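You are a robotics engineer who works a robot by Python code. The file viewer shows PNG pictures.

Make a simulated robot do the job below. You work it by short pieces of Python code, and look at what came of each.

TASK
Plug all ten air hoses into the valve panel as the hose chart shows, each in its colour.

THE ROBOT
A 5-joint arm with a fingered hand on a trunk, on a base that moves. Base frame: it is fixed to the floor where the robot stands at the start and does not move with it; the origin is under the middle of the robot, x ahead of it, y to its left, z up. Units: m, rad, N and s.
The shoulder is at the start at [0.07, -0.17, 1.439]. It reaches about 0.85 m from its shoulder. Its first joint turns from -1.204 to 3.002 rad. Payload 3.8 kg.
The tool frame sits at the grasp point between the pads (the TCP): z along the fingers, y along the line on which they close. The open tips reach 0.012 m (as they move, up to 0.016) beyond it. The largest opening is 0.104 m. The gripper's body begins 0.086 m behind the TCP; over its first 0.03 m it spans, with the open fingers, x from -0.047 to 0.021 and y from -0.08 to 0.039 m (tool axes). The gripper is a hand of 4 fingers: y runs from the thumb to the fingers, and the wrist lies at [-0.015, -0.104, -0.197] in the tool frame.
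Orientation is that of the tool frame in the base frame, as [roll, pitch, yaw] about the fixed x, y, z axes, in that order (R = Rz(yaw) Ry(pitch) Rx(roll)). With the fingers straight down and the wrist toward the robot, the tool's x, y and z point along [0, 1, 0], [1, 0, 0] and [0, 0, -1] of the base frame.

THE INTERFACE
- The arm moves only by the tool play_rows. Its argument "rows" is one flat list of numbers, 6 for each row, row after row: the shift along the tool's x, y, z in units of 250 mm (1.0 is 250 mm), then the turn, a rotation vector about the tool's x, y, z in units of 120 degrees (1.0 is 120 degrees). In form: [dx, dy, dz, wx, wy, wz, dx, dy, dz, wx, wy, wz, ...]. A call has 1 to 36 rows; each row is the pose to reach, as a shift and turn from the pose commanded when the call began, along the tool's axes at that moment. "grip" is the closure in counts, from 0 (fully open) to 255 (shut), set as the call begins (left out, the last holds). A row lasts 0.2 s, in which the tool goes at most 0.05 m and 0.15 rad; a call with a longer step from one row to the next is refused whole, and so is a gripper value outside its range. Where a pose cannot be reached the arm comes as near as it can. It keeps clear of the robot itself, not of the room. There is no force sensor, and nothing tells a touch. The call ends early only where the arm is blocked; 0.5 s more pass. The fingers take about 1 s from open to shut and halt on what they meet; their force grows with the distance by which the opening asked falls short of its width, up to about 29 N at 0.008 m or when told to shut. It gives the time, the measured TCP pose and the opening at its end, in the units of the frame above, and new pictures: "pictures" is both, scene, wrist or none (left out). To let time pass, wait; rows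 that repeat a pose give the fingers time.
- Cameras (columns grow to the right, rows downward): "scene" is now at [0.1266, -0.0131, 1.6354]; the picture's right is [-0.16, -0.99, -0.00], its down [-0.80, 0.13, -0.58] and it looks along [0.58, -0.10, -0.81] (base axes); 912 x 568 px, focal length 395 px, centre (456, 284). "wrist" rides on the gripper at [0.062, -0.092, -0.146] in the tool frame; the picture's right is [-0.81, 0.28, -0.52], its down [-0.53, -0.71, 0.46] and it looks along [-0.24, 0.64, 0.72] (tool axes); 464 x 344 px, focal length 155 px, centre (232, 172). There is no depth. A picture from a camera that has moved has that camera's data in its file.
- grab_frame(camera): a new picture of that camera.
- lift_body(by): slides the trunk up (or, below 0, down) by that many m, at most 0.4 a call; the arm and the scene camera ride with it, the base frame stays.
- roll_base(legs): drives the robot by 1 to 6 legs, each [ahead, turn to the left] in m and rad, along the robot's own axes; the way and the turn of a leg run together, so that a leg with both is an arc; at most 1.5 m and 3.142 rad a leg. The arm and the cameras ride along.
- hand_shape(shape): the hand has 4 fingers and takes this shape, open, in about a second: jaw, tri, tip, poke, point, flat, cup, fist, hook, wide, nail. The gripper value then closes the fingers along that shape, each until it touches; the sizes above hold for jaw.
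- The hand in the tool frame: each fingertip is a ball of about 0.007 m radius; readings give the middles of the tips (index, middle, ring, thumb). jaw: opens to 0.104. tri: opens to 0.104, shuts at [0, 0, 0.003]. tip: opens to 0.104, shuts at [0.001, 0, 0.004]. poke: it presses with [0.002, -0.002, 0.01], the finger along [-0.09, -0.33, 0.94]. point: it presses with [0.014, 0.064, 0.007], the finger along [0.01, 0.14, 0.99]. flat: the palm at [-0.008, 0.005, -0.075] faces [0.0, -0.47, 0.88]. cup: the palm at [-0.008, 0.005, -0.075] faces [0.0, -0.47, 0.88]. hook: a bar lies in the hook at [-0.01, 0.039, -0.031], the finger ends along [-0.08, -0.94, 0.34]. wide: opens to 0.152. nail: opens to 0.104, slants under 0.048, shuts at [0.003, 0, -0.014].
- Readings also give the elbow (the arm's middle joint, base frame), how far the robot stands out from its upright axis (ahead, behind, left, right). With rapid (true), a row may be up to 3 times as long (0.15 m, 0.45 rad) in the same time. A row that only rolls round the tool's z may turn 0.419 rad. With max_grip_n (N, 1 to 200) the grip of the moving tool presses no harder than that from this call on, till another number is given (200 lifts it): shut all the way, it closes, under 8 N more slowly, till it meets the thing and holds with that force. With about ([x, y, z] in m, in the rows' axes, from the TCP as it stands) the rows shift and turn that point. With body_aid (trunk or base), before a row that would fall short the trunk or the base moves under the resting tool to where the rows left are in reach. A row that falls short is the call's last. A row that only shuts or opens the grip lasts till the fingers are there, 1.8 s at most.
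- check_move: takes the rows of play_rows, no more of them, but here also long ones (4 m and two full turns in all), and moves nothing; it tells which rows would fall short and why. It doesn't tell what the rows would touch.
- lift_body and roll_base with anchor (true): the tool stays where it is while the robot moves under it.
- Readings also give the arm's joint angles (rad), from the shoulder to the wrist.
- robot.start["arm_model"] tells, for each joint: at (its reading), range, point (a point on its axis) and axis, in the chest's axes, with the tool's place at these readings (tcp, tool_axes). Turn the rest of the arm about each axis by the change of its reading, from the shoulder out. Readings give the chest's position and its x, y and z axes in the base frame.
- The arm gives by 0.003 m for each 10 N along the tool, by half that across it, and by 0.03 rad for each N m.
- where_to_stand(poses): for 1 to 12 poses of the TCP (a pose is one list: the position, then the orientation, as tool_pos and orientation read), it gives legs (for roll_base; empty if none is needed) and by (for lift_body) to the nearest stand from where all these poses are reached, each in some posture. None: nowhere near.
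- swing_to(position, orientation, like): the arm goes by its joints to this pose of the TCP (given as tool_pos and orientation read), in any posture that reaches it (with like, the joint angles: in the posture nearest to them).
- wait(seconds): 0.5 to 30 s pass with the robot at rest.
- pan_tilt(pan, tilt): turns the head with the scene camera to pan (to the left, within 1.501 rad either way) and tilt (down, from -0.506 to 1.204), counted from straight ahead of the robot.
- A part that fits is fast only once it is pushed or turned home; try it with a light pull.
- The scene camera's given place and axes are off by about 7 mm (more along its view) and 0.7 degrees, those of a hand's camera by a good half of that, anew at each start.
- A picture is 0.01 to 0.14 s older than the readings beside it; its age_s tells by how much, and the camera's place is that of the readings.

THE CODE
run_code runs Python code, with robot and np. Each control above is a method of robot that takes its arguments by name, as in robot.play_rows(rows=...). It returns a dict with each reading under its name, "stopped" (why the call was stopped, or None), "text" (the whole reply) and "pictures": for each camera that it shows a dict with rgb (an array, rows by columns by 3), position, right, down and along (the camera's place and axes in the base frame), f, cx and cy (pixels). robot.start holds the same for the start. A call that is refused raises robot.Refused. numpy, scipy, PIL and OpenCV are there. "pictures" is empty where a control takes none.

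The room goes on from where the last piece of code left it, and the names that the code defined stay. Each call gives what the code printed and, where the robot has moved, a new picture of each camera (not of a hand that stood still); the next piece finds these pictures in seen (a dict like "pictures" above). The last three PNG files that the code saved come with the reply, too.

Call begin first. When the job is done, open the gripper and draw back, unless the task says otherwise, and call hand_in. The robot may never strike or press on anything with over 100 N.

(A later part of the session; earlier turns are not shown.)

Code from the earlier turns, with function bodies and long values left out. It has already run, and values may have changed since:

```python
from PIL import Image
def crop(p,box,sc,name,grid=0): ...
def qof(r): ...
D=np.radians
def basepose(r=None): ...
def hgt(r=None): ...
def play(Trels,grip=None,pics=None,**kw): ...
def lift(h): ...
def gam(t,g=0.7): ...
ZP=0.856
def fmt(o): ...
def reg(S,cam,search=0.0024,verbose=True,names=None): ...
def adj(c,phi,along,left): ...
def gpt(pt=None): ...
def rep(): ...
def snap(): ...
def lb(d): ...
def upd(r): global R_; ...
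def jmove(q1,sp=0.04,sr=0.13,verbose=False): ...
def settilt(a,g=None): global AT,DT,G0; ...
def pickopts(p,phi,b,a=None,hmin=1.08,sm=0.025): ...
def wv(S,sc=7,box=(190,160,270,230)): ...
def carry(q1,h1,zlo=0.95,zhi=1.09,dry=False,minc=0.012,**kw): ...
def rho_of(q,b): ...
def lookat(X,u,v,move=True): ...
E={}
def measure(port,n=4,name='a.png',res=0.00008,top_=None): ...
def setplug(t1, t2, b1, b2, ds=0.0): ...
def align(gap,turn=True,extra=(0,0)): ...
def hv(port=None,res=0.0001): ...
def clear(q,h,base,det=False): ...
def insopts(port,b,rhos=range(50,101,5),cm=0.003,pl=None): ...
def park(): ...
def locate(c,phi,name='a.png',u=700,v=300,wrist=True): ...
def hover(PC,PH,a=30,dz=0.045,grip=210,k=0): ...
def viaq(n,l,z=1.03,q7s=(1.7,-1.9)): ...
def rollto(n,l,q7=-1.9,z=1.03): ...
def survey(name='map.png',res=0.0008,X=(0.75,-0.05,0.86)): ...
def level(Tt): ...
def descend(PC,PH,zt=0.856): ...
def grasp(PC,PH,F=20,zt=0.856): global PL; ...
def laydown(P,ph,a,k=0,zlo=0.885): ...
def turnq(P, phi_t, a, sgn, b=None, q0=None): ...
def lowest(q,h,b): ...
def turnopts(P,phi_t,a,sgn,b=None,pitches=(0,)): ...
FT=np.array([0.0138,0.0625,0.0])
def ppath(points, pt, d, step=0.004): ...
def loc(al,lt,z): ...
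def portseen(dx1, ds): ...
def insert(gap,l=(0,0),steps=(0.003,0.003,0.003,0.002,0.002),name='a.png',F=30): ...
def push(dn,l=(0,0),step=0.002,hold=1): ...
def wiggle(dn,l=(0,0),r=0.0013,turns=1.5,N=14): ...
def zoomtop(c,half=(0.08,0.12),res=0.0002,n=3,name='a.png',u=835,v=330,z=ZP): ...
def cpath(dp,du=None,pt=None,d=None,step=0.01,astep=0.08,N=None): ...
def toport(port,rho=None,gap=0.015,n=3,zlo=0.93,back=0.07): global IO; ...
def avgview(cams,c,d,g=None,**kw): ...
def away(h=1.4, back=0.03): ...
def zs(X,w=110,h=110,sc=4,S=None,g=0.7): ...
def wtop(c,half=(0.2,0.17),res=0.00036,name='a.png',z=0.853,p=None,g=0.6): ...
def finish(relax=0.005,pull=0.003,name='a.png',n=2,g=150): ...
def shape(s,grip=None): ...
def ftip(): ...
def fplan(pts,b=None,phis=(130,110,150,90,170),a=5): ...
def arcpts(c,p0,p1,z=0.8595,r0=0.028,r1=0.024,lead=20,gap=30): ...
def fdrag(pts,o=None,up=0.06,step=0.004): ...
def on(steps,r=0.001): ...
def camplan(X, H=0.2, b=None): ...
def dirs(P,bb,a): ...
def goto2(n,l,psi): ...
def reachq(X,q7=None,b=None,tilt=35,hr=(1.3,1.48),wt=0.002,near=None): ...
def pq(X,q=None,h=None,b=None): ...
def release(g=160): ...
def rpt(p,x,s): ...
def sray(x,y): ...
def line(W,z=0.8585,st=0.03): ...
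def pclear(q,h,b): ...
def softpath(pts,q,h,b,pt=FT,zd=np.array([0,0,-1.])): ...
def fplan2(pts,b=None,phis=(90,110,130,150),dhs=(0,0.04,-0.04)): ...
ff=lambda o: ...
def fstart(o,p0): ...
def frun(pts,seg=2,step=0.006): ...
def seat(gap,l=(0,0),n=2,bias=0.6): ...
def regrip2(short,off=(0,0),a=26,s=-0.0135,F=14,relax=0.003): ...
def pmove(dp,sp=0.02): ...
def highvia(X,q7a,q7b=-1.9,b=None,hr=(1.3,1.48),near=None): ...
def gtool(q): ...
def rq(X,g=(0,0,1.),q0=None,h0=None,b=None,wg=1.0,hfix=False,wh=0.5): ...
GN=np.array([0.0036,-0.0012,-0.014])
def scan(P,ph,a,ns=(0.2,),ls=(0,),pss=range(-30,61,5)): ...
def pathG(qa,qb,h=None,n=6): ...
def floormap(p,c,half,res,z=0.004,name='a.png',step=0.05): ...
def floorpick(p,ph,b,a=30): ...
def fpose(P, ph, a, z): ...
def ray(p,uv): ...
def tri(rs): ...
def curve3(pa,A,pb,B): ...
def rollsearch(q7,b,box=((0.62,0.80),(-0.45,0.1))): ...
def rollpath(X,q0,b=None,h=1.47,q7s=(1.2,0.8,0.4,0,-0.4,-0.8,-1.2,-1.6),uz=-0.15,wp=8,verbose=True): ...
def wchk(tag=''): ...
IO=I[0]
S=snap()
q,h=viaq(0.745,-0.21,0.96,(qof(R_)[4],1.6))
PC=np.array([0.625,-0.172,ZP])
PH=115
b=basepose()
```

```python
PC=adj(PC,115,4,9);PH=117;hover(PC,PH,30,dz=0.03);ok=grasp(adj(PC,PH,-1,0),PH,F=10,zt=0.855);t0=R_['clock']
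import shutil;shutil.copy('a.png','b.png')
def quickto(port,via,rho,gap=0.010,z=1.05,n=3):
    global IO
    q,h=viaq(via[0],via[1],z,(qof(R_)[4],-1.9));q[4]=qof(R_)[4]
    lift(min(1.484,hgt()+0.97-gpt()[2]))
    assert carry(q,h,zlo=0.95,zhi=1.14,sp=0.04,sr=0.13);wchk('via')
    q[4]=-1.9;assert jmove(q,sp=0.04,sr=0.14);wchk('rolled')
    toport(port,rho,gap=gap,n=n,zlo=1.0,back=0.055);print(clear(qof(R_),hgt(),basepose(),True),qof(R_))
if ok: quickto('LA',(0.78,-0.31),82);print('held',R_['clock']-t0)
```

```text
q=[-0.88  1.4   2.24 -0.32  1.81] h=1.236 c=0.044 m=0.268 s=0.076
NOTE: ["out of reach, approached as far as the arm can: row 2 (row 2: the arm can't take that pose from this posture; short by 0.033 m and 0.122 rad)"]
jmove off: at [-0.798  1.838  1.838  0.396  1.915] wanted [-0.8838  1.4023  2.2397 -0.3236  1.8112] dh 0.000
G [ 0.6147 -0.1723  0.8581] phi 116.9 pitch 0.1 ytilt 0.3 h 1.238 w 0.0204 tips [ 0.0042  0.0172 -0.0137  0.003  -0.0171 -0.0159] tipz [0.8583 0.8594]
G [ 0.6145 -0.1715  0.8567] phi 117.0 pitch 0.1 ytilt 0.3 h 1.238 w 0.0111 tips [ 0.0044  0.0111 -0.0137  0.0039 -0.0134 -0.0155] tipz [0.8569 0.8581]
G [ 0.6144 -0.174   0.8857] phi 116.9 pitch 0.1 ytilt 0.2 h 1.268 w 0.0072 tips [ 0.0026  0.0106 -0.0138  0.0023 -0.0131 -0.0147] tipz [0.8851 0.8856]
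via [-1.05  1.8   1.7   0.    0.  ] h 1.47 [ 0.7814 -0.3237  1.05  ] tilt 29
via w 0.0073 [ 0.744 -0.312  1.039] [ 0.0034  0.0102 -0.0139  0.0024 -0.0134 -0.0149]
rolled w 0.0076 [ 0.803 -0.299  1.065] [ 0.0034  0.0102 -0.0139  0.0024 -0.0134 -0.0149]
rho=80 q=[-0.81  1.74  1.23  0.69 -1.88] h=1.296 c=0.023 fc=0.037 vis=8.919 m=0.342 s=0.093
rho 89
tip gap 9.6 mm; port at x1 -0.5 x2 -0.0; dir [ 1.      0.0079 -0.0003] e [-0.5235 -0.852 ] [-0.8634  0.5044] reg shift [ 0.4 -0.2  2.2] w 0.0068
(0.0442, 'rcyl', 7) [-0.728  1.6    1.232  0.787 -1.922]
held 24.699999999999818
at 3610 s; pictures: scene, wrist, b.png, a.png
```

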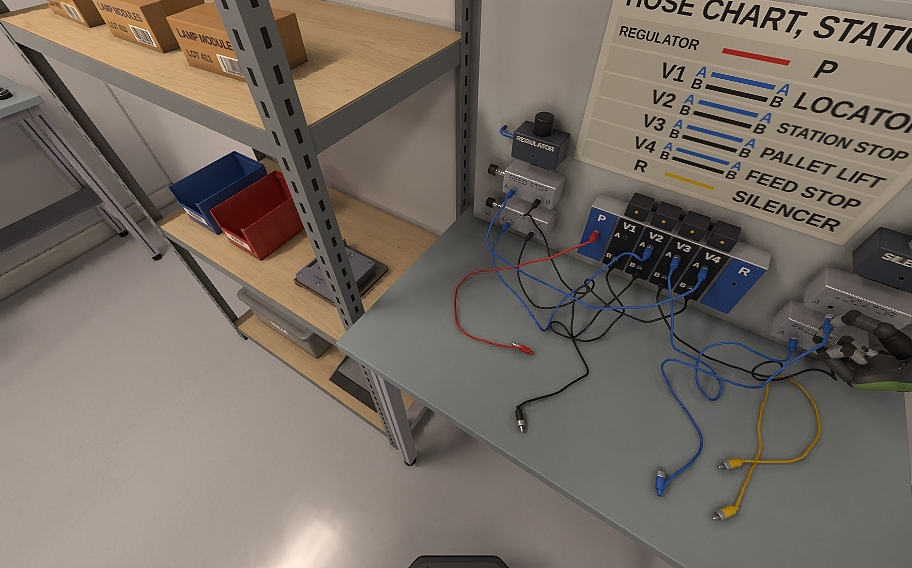

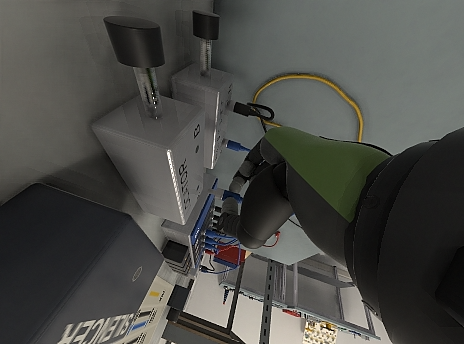

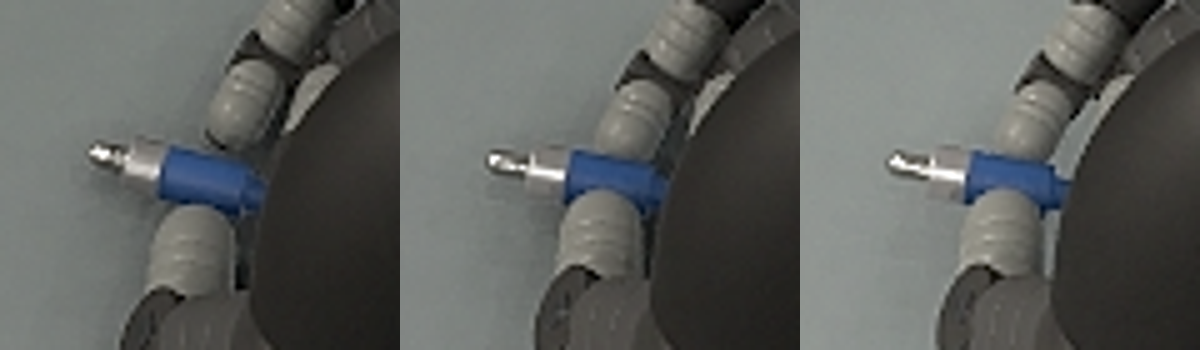

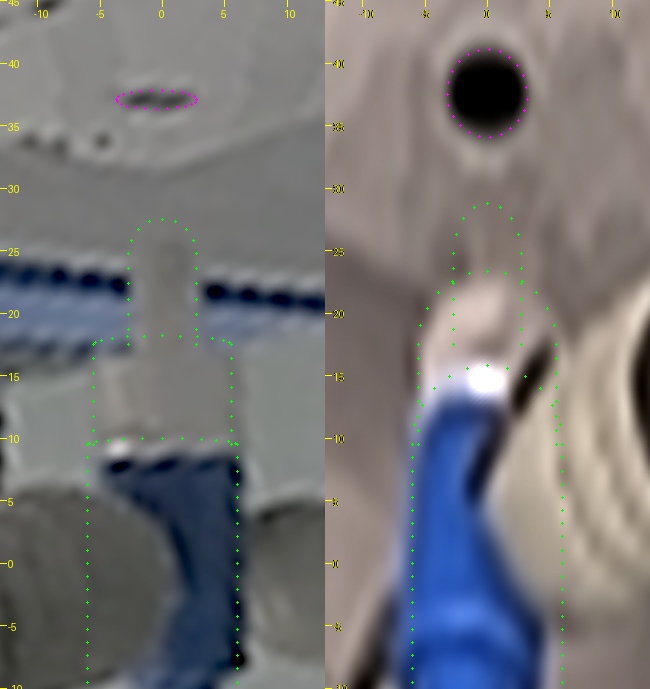

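```python
setplug(0.2,0.5,0.5,-0.1,ds=-1.3);align(0.003);play([np.eye(4)],grip=255,max_grip_n=15);measure('LA',2);print(clear(qof(R_),hgt(),basepose(),True),'rho %.0f'%rho_of(qof(R_),basepose()))
```

```text
plug in hand [ 0.0025 -0.0019 -0.0116] a 23.0 b -1.6
move [7.9 0.9 0.3]
tip gap 2.5 mm; port at x1 -1.6 x2 -0.1; dir [ 1.     -0.002  -0.0021] e [-0.5916 -0.8063] [-0.8682  0.4962] reg shift [ 1.7 -1.7  0.1] w 0.0064
(0.0363, 'rcyl', 7) rho 85
at 3614 s; pictures: scene, wrist, a.png
```

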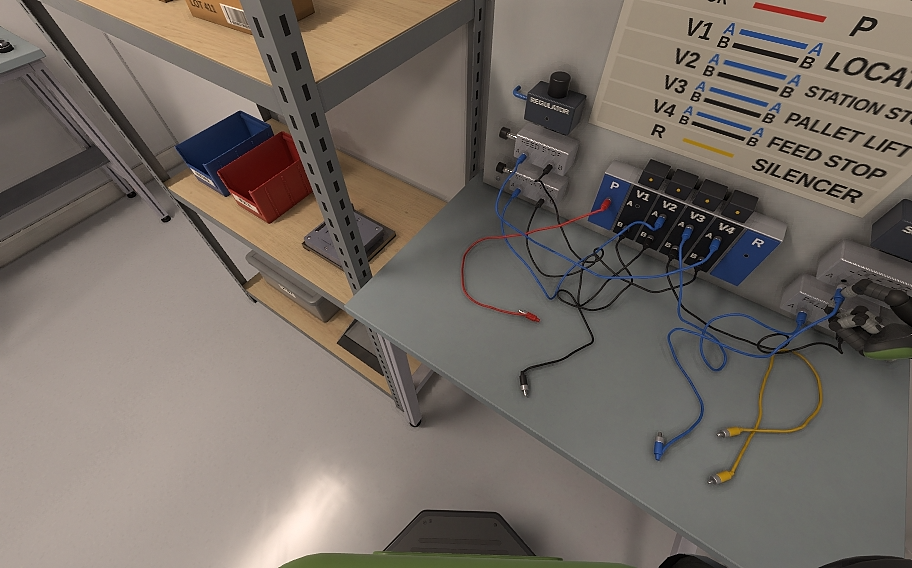

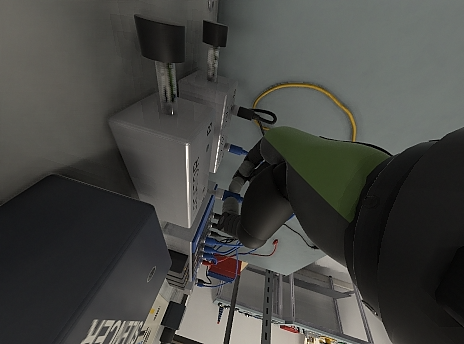

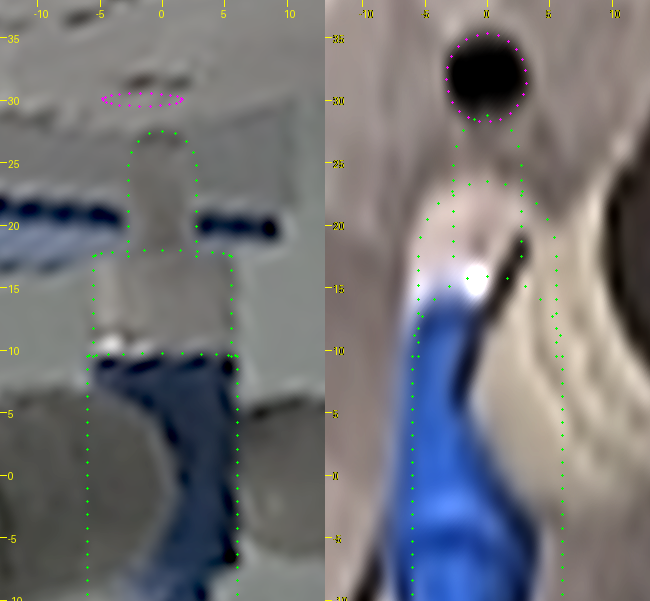

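```python
seat(0.0038,(0,0.4),3)
```

```text
push 4.3 -> tip [ 0.7  1.2 -0.4] w 0.0064
wiggle 3.5 -> tip [ 3.9  0.5 -0.4] w 0.0056
wiggle 3.0 -> tip [6.1 0.4 0.5] w 0.0055
wiggle 3.0 -> tip [8.2 1.1 1.7] w 0.0056
(0.0257, 'rcyl', 7) rho 80
at 3627 s; pictures: scene, wrist, a.png
```

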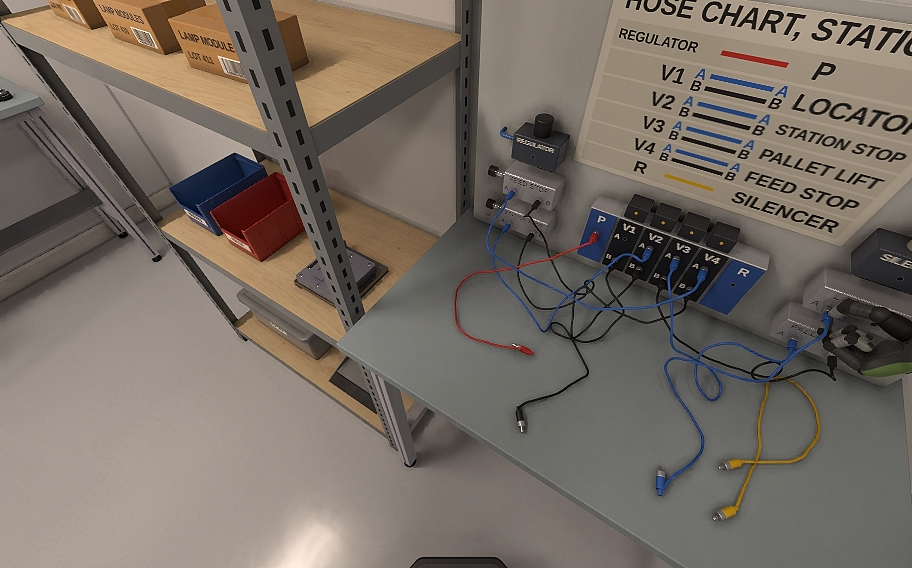

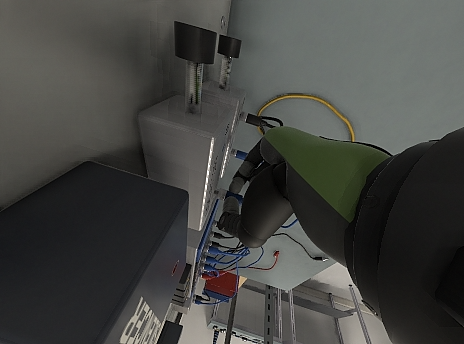

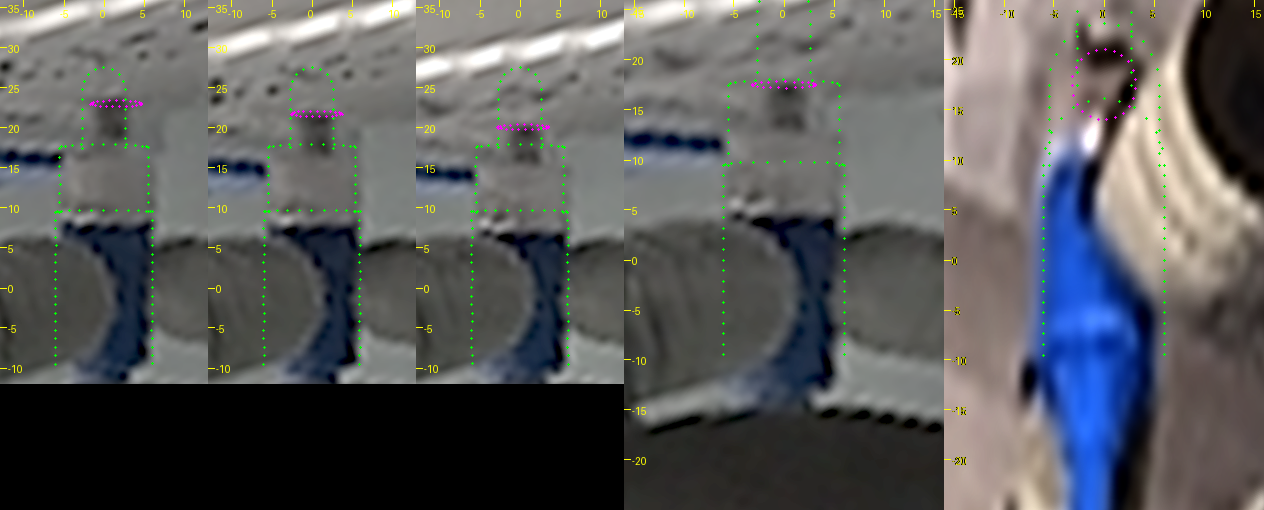

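```python
play([np.eye(4)],grip=255,max_grip_n=22);on([(3,(0,0.6)),(3,(0,0)),(2.5,(0,0))])
```

```text
wiggle 3.0 -> tip [10.2 -0.4  1.5] w 0.0056
wiggle 3.0 -> tip [12.7 -0.3  0.9] w 0.0057
wiggle 2.5 -> tip [12.9 -1.4  2.1] w 0.0059
(0.0218, 'rcyl', 7) rho 77
at 3640 s; pictures: scene, wrist, a.png
```

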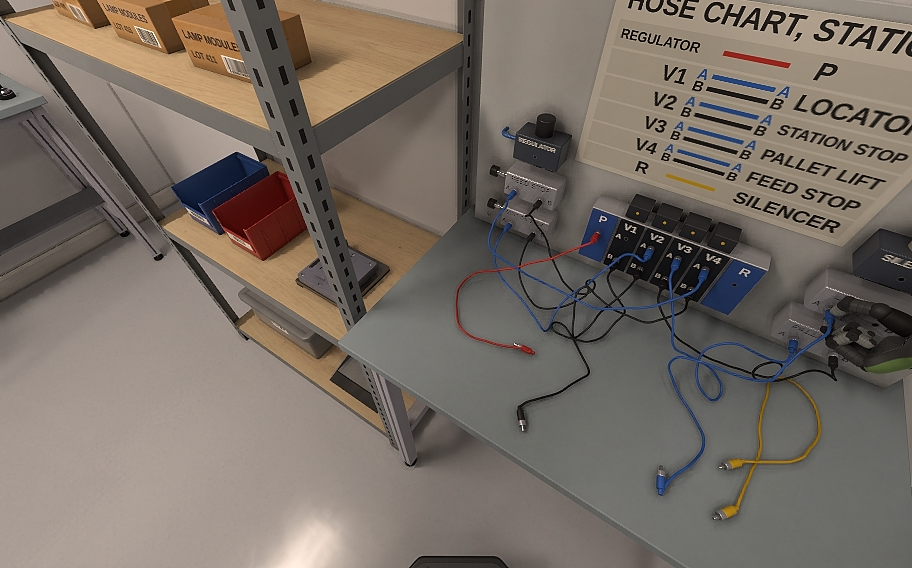

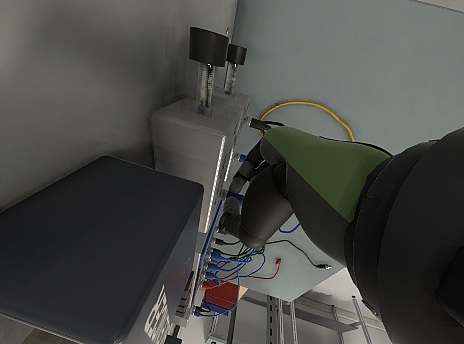

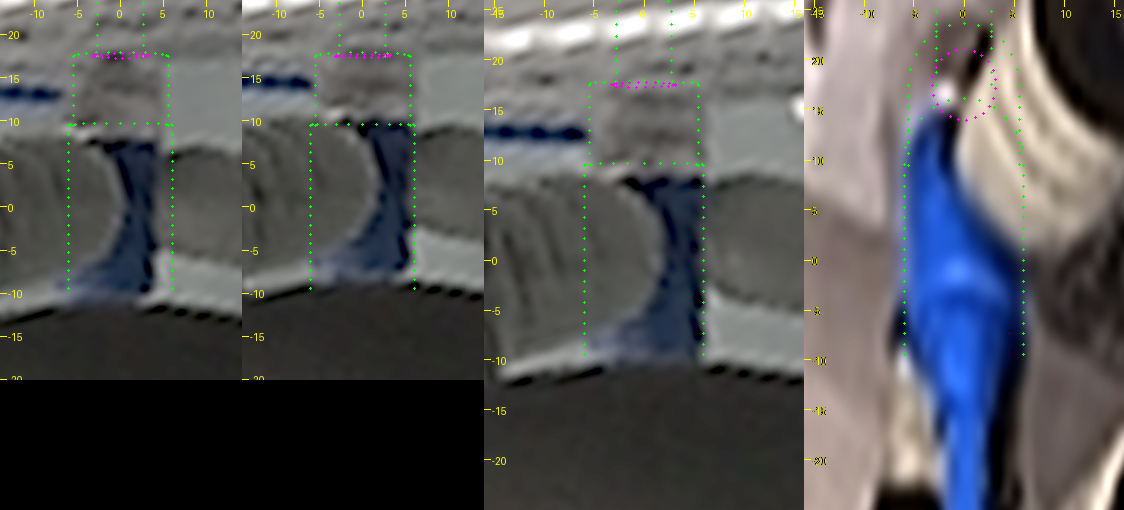

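```python
wiggle(0.002,(0,0),r=0.0008);i9=hv();finish(0.005,g=170);Image.fromarray(i9).save('b.png')
```

```text
wiggle 2.0 -> tip [13.4 -0.9  2. ] w 0.0061
push -5.0 -> tip [13.3 -1.1  1.9] w 0.006
push -3.0 -> tip [12.5 -1.3  2. ] w 0.006
push -1.0 -> tip [13.3 -0.7  0.8] w 0.0061
push 2.1 -> tip [13.4 -0.9  0.2] w 0.0061
at 3654 s; pictures: scene, wrist, a.png, b.png
```

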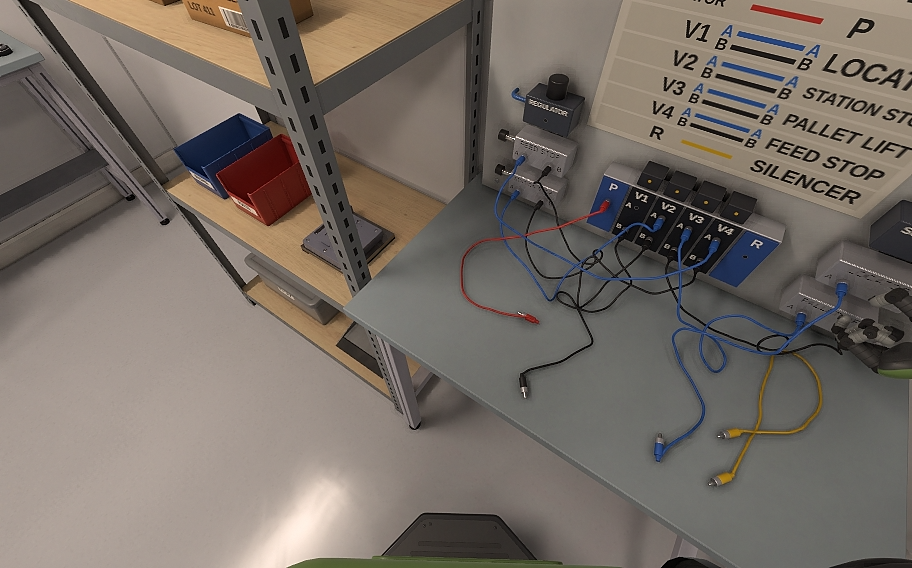

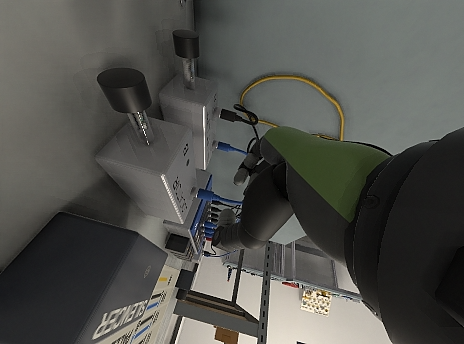

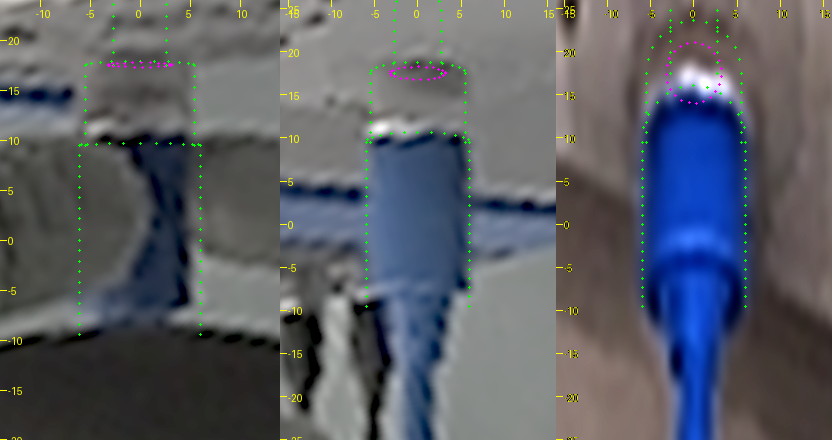

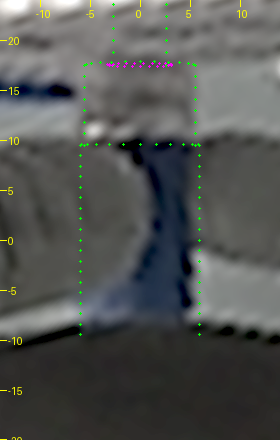

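```python
pmove([-0.03,0,0.015]);lb(0.04);play([np.eye(4)],grip=210);rollto(0.74,-0.3,q7=1.4,z=1.1);park()
lookat((0.66,-0.2,ZP),500,330);S=snap();ps=reg(S,'scene',verbose=False);wtop((0.68,-0.16),(0.17,0.2),0.0004,'b.png',z=ZP,p=ps)
```

```text
via [-1.05  1.8   1.9  -0.2   0.  ] h 1.47 [ 0.7421 -0.2885  1.0501] tilt 29
at 3672 s; pictures: scene, wrist, b.png
```

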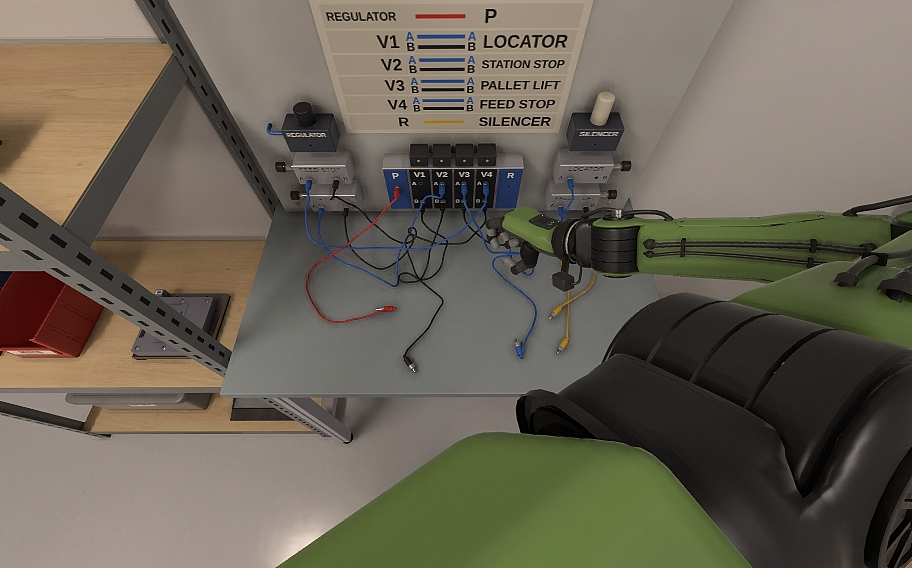

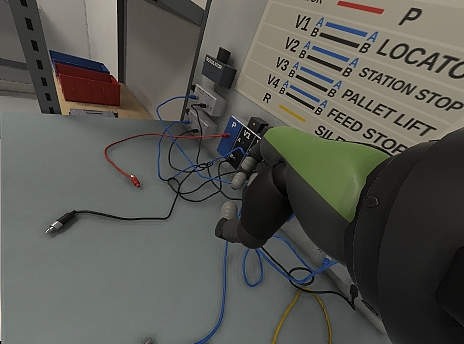

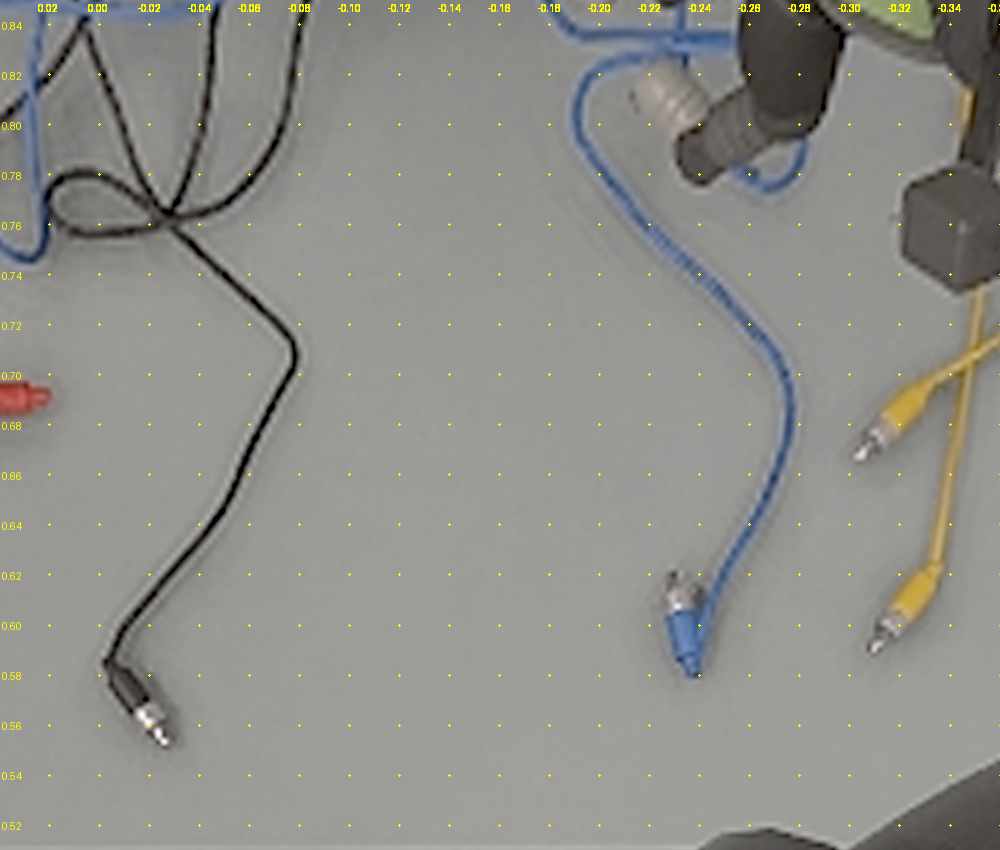

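```python
print(FT)
pts=[np.array([0.628,-0.2415,0.8595])]+[np.array([0.58+r*np.cos(D(a)),-0.238+r*np.sin(D(a)),0.8595]) for a,r in [(0,0.042),(15,0.037),(30,0.035),(45,0.034),(60,0.034),(75,0.034),(90,0.034),(103,0.034)]]
b=basepose()
for ps_ in (20,26,33,40):
    o=fplan2(pts,(b[0],b[1],D(ps_)));print(ps_,o and {k:np.round(v,3) for k,v in o.items() if k!='Q'})
for l_ in (0.0,0.04,0.08,0.12):
    for ps_ in (15,25,35,45):
        bb=(0.215,l_,D(ps_));print(l_,ps_,[(o['rho'],round(o['c'],3),round(float(o['vis']),1),round(float(o['s']),2),round(o['m'],2)) for o in insopts('V1A',bb,range(70,91,10))])
```

```text
[0.0138 0.0625 0.    ]
20 {'sc': np.float64(1.146), 'h': np.float64(1.228), 'tz': np.float64(6.142), 's': np.float64(0.111), 'm': np.float64(0.178), 'c': np.float64(0.025), 'q': array([-0.946,  1.952,  1.881,  0.448,  1.017])}
26 {'sc': np.float64(1.024), 'h': np.float64(1.266), 'tz': np.float64(6.934), 's': np.float64(0.114), 'm': np.float64(0.099), 'c': np.float64(0.024), 'q': array([-1.027,  1.813,  1.791,  0.485,  0.925])}
33 {'sc': np.float64(1.044), 'h': np.float64(1.345), 'tz': np.float64(6.229), 's': np.float64(0.079), 'm': np.float64(0.1), 'c': np.float64(0.024), 'q': array([-1.052,  1.369,  1.893,  0.039,  0.928])}
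40 {'sc': np.float64(1.077), 'h': np.float64(1.411), 'tz': np.float64(3.579), 's': np.float64(0.057), 'm': np.float64(0.165), 'c': np.float64(0.026), 'q': array([-0.977,  0.929,  1.853, -0.209,  0.888])}
0.0 15 []
0.0 25 [(70, 0.009, -2.3, 0.07, 0.13)]
0.0 35 [(70, 0.009, -4.6, 0.1, 0.29), (80, 0.006, 5.8, 0.1, 0.42), (90, 0.008, 12.9, 0.1, 0.54)]
0.0 45 [(70, 0.009, 4.6, 0.11, 0.21), (80, 0.006, 8.2, 0.11, 0.34), (90, 0.008, 8.4, 0.11, 0.44)]
0.04 15 []
0.04 25 [(70, 0.009, -1.8, 0.09, 0.26), (80, 0.006, 4.9, 0.07, 0.35)]
0.04 35 [(70, 0.009, 0.0, 0.1, 0.26), (80, 0.006, 10.3, 0.1, 0.38), (90, 0.008, 11.5, 0.1, 0.5)]
0.04 45 [(70, 0.009, 6.9, 0.11, 0.2), (80, 0.006, 7.1, 0.11, 0.32), (90, 0.008, 7.3, 0.11, 0.43)]
0.08 15 []
0.08 25 [(70, 0.009, 1.1, 0.09, 0.36), (80, 0.006, 10.1, 0.08, 0.47), (90, 0.008, 14.2, 0.06, 0.55)]
0.08 35 [(70, 0.009, 4.3, 0.1, 0.24), (80, 0.006, 9.7, 0.1, 0.36), (90, 0.008, 10.3, 0.1, 0.47)]
0.08 45 [(70, 0.009, 6.0, 0.11, 0.19), (80, 0.006, 6.2, 0.11, 0.31), (90, 0.008, 6.4, 0.11, 0.41)]
0.12 15 []
0.12 25 [(70, 0.009, 4.5, 0.1, 0.32), (80, 0.006, 13.1, 0.09, 0.46), (90, 0.008, 14.3, 0.08, 0.6)]
0.12 35 [(70, 0.009, 7.8, 0.1, 0.22), (80, 0.006, 8.7, 0.1, 0.33), (90, 0.008, 9.3, 0.1, 0.44)]
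0.12 45 [(70, 0.009, 5.2, 0.1, 0.19), (80, 0.006, 5.4, 0.11, 0.3), (90, 0.008, 5.7, 0.11, 0.4)]
at 3672 s; pictures: none, as the robot has not moved
```

```python
b=basepose();goto2(b[0],b[1],24);shape('point',0);o=fplan2(pts);fstart(o,pts[0]);lookat(pts[0],600,330);i0=zs(pts[0],w=60,h=60,sc=4)
frun(pts[1:],seg=3);i1=zs(pts[0],w=60,h=60,sc=4);lb(0.06);i2=zs(pts[0],w=60,h=60,sc=4);Image.fromarray(np.hstack([i0,i1,i2])).save('a.png')
```

```text
t=3674 base n 0.196 l -0.137 psi 24.1 h 1.419 q [-0.702  1.292  2.103 -0.304  1.389] tcp [ 0.6925 -0.2614  1.0326] w 0.0198 out [0.448, 0.272, 0.309, 0.571]
above [ 0.6297 -0.2412  0.8813]
finger at [ 0.6316 -0.2419  0.8583]
[ 0.6093 -0.2211  0.8604] [ 0.5902 -0.2047  0.8583] [ 0.571  -0.2037  0.8612]
at 3690 s; pictures: scene, wrist, a.png
```

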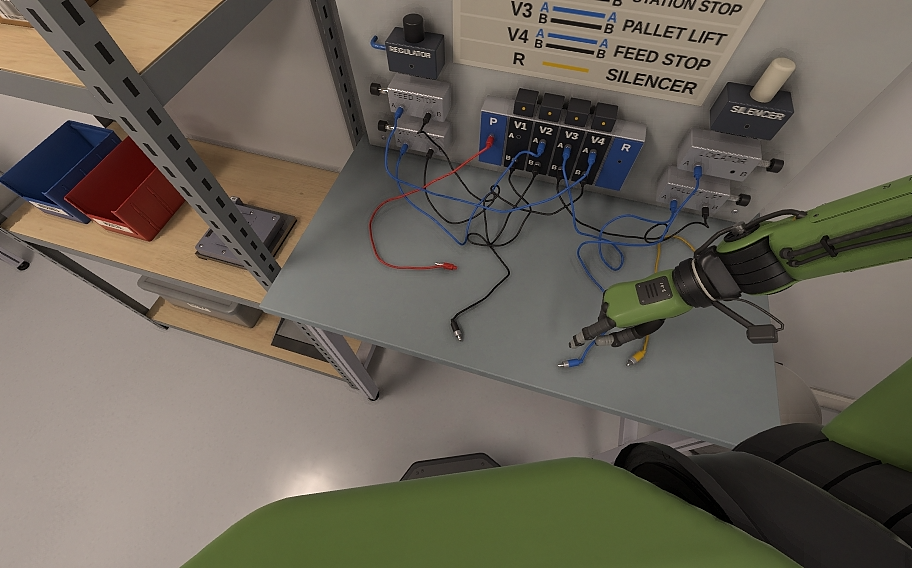

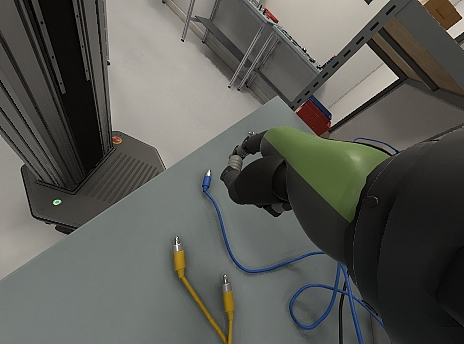

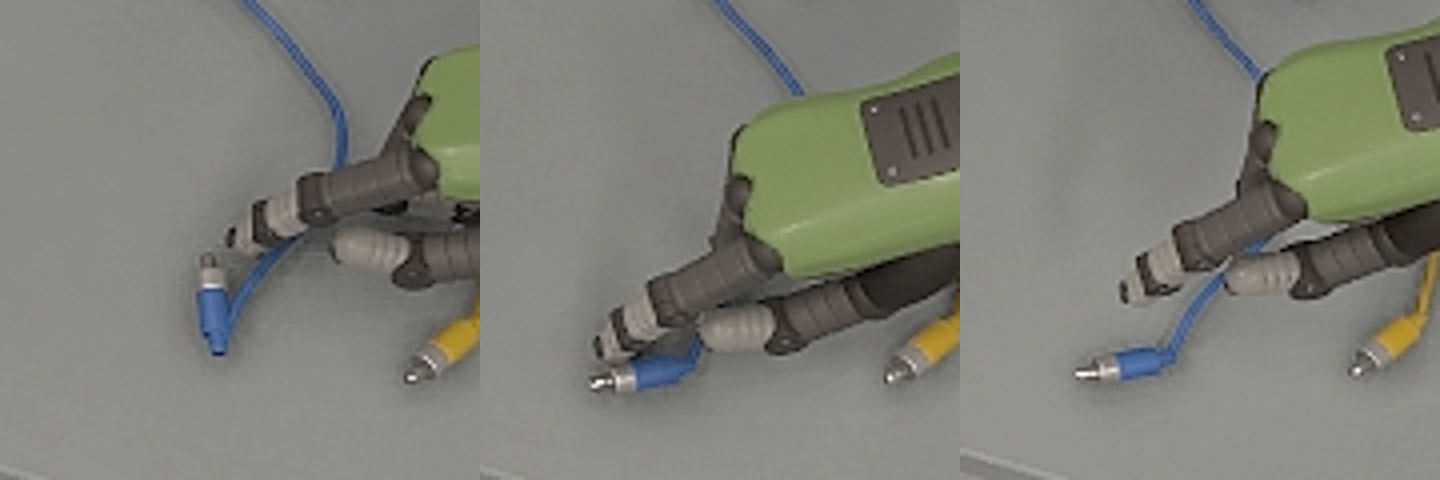

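```python
lb(0.08);park();goto2(0.212,0.05,25)
lookat((0.70,0.05,ZP),500,330);S=snap();ps=reg(S,'scene',verbose=False);wtop((0.70,0.06),(0.15,0.2),0.0004,'b.png',z=ZP,p=ps)
```

```text
t=3706 base n 0.214 l 0.053 psi 27.2 h 1.421 q [-0.698  1.304  2.098 -0.295  1.405] tcp [ 0.7164 -0.046   1.0375] w 0.0958 out [0.473, 0.272, 0.309, 0.572]
t=3707 base n 0.214 l 0.053 psi 24.9 h 1.421 q [-0.698  1.306  2.098 -0.295  1.408] tcp [ 0.7135 -0.0649  1.0391] w 0.0958 out [0.474, 0.272, 0.309, 0.571]
at 3708 s; pictures: scene, wrist, b.png
```

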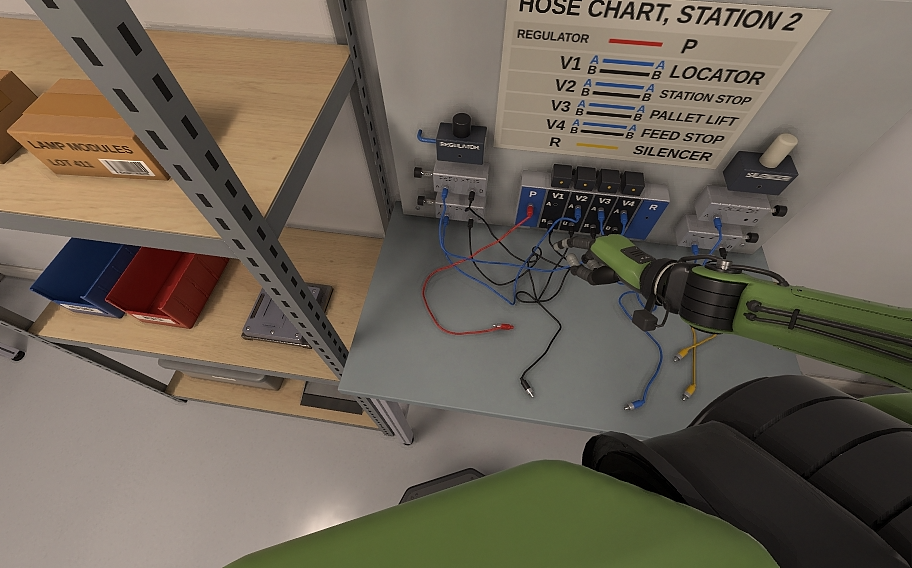

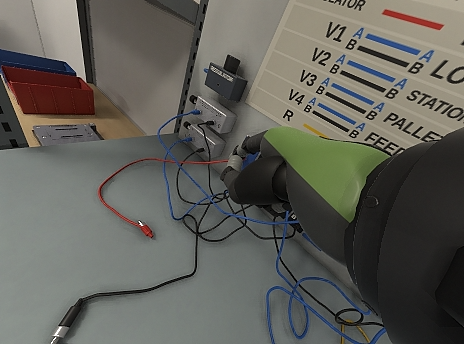

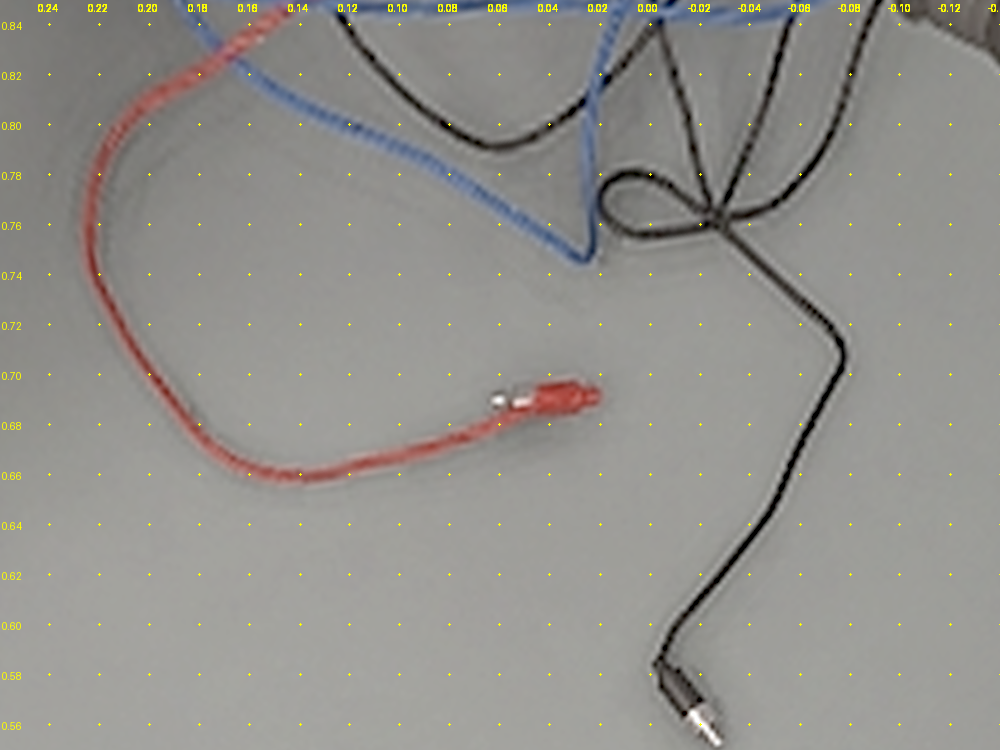

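```python
shape('nail',210);settilt(30,GN);PC=np.array([0.565,-0.222,ZP]);PH=115;b=basepose();scan(PC,PH,30,ns=(b[0],),ls=(b[1],),pss=range(-10,31,4))
locate(PC,PH,u=650,v=330,wrist=False)
```

```text
n 0.21 l 0.05 [(-10, 0.4, 0.077), (-6, 0.38, 0.105), (-2, 0.29, 0.113), (2, 0.23, 0.116), (6, 0.19, 0.117), (10, 0.15, 0.118), (14, 0.13, 0.118), (18, 0.12, 0.119), (22, 0.11, 0.119), (26, 0.1, 0.118), (30, 0.11, 0.116)]
at 3713 s; pictures: scene, wrist, a.png
```

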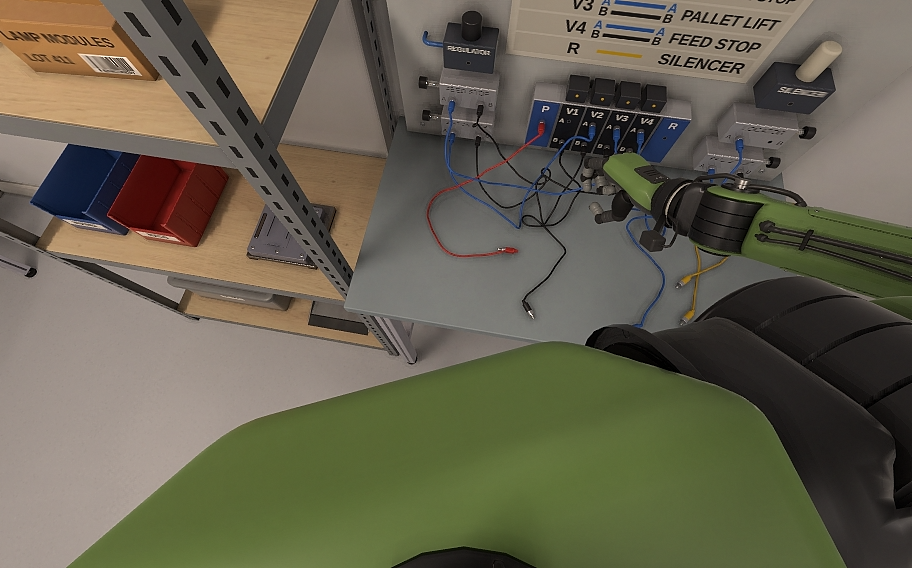

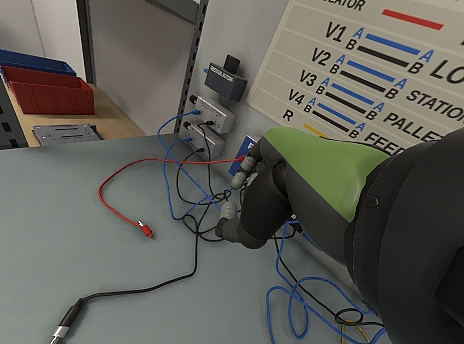

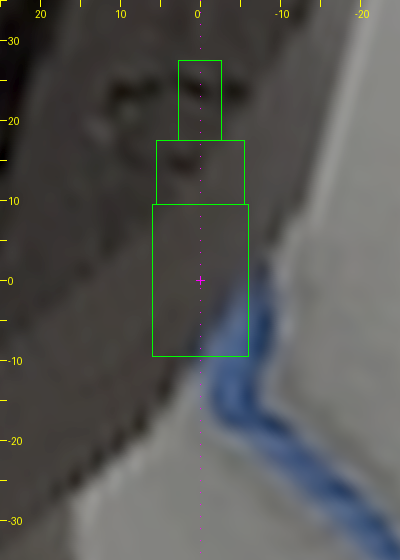

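```python
PC=adj(PC,PH,1,-3.5);goto2(b[0],b[1],33);print([fmt(o) for o in pickopts(PC,D(PH),basepose(),D(30))])
hover(adj(PC,PH,-25,0),PH,30,dz=0.05);rep();locate(PC,PH,u=700,v=300)
```

```text
t=3714 base n 0.213 l 0.050 psi 32.9 h 1.421 q [-0.698  1.309  2.1   -0.297  1.41 ] tcp [0.7233 0.0041 1.0399] w 0.0187 out [0.451, 0.272, 0.309, 0.573]
['q=[-1.03  0.99  1.43  0.53  1.4 ] h=1.383 c=0.042 m=0.119 s=0.113']
q=[-1.02  1.02  1.34  0.61  1.43] h=1.381 c=0.044 m=0.13 s=0.114
G [ 0.5791 -0.243   0.9075] phi 115.2 pitch 0.1 ytilt 0.0 h 1.430 w 0.0187 tips [ 0.0037  0.0172 -0.0135  0.0019 -0.017  -0.0149] tipz [0.9071 0.9074]
at 3720 s; pictures: scene, wrist, a.png
```

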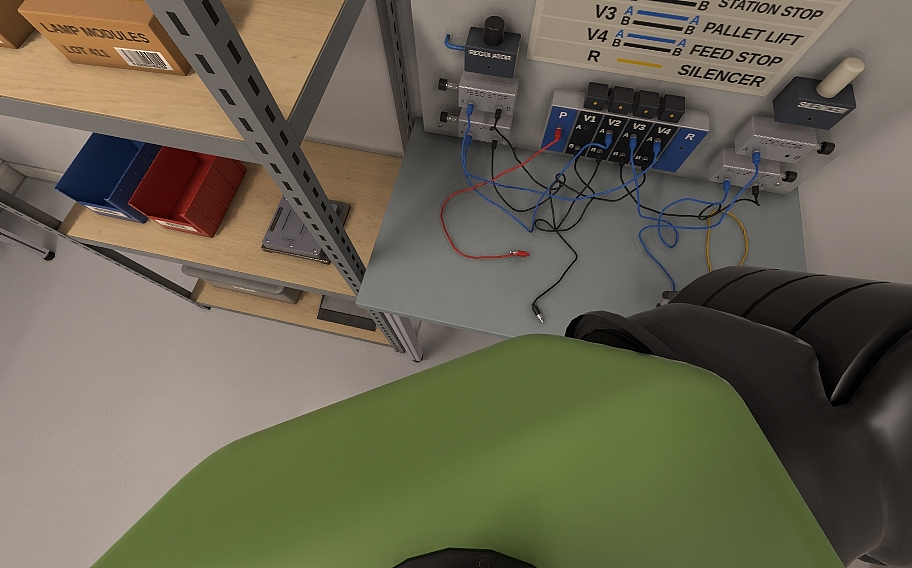

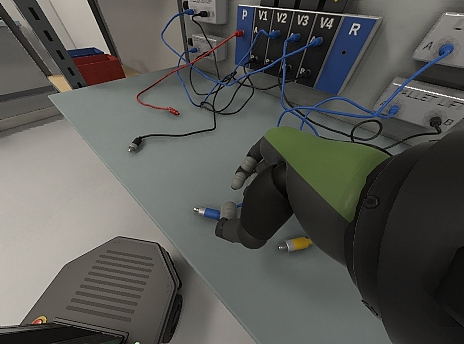

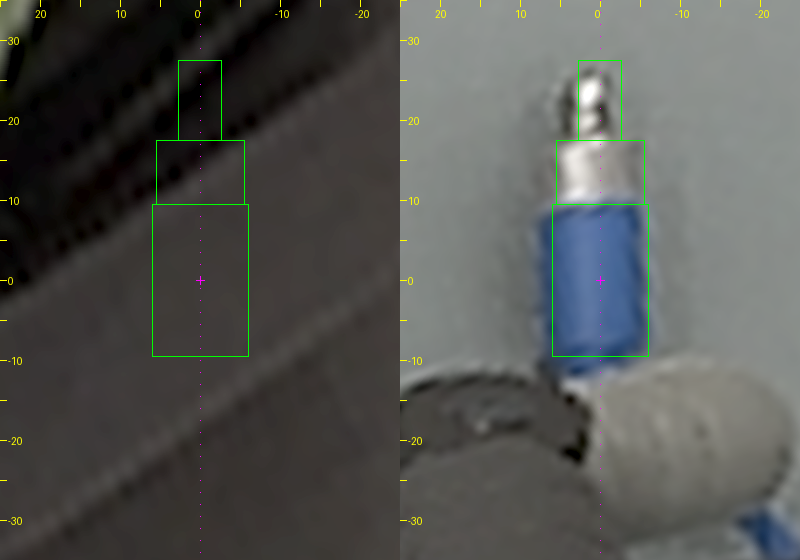

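```python
PC=adj(PC,PH,-0.7,1);PH=117;P=adj(PC,PH,-2.3,0);hover(P,PH,30,dz=0.03);ok=grasp(P,PH,F=10,zt=0.855);t0=R_['clock'];shutil.copy('a.png','b.png')
if ok: quickto('V1A',(0.75,-0.14),80,gap=0.016);print('held',R_['clock']-t0)
```

```text
q=[-1.05  1.02  1.42  0.56  1.4 ] h=1.379 c=0.044 m=0.106 s=0.115
G [ 0.5682 -0.2207  0.8564] phi 117.3 pitch -0.4 ytilt 0.6 h 1.377 w 0.0198 tips [ 0.003   0.0156 -0.0151  0.0039 -0.0171 -0.016 ] tipz [0.8573 0.8582]
G [ 0.5685 -0.2205  0.8566] phi 117.2 pitch -0.5 ytilt 0.9 h 1.378 w 0.0136 tips [ 0.0029  0.0121 -0.0148  0.0032 -0.0126 -0.0166] tipz [0.8572 0.8585]
G [ 0.5678 -0.2215  0.8875] phi 117.2 pitch -0.0 ytilt 0.2 h 1.411 w 0.0077 tips [ 0.0042  0.0102 -0.0144  0.0033 -0.0114 -0.0155] tipz [0.8882 0.8886]
via [-1.05  1.7   1.9  -0.3   0.  ] h 1.47 [ 0.7548 -0.1343  1.0384] tilt 30
via w 0.0077 [ 0.72  -0.129  1.022] [ 0.0042  0.0102 -0.0144  0.0033 -0.0114 -0.0155]
rolled w 0.0077 [ 0.774 -0.11   1.056] [ 0.0042  0.0102 -0.0144  0.0033 -0.0114 -0.0155]
rho=80 q=[-0.75  1.89  1.6   0.34 -1.71] h=1.257 c=0.006 fc=0.006 vis=10.263 m=0.402 s=0.101
rho 92
tip gap 16.3 mm; port at x1 0.1 x2 -0.1; dir [1.     0.0037 0.001 ] e [-0.4897 -0.8719] [-0.94    0.3412] reg shift [2.  1.2 0.6] w 0.0069
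(0.031, 'plug', 7) [-0.656  1.669  1.642  0.401 -1.817]
held 22.09999999999991
at 3752 s; pictures: scene, wrist, b.png, a.png
```

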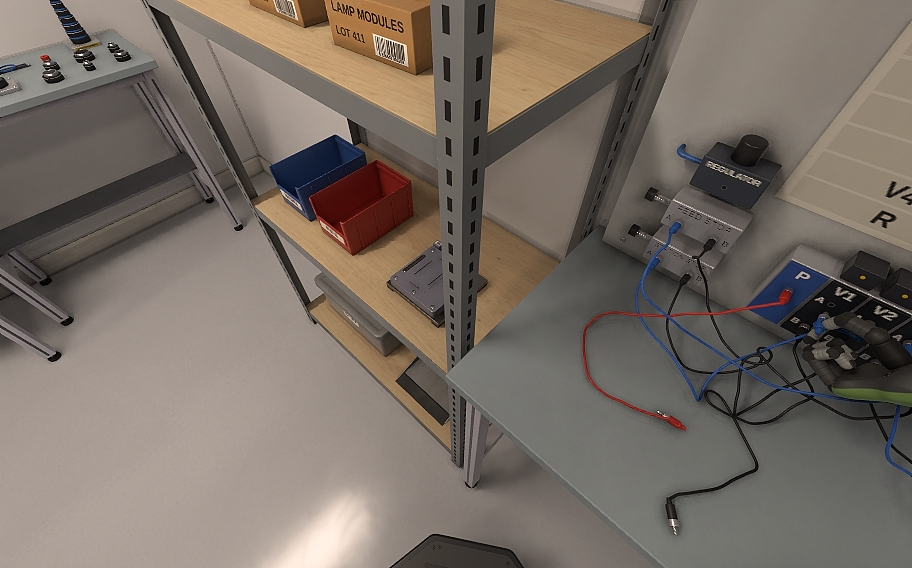

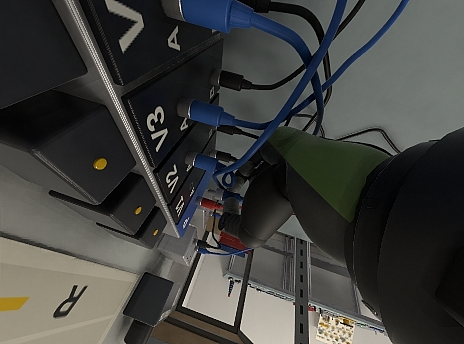

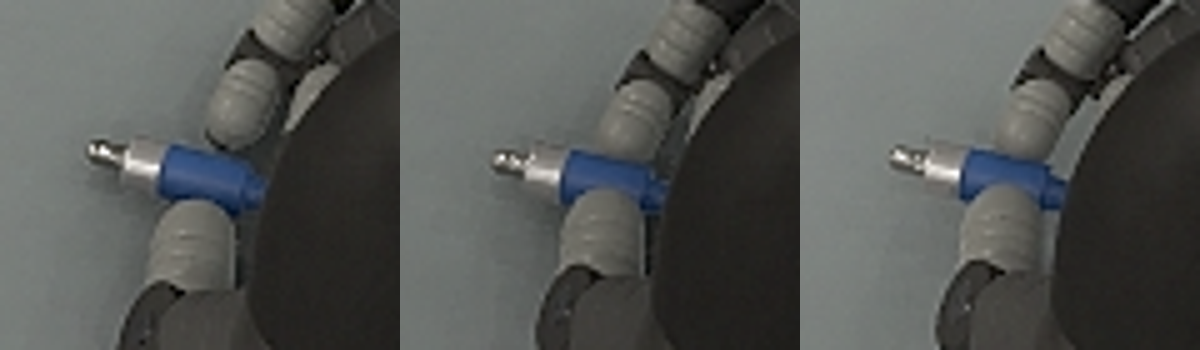

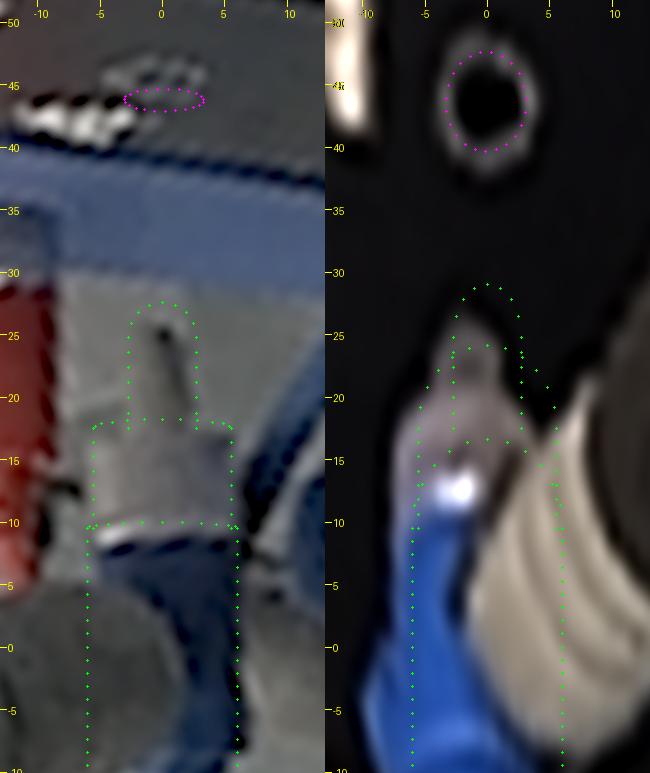

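```python
S=E['S'];S2=snap()
Image.fromarray(np.hstack([np.array(crop(gam(S['wrist']['rgb'],0.6),(170,60,330,240),4,None)),zs(gpt()-[0.01,0,0.02],w=60,h=60,sc=6,S=S2,g=0.6)])).save('b.png')
```

```text
at 3752 s; pictures: b.png
```

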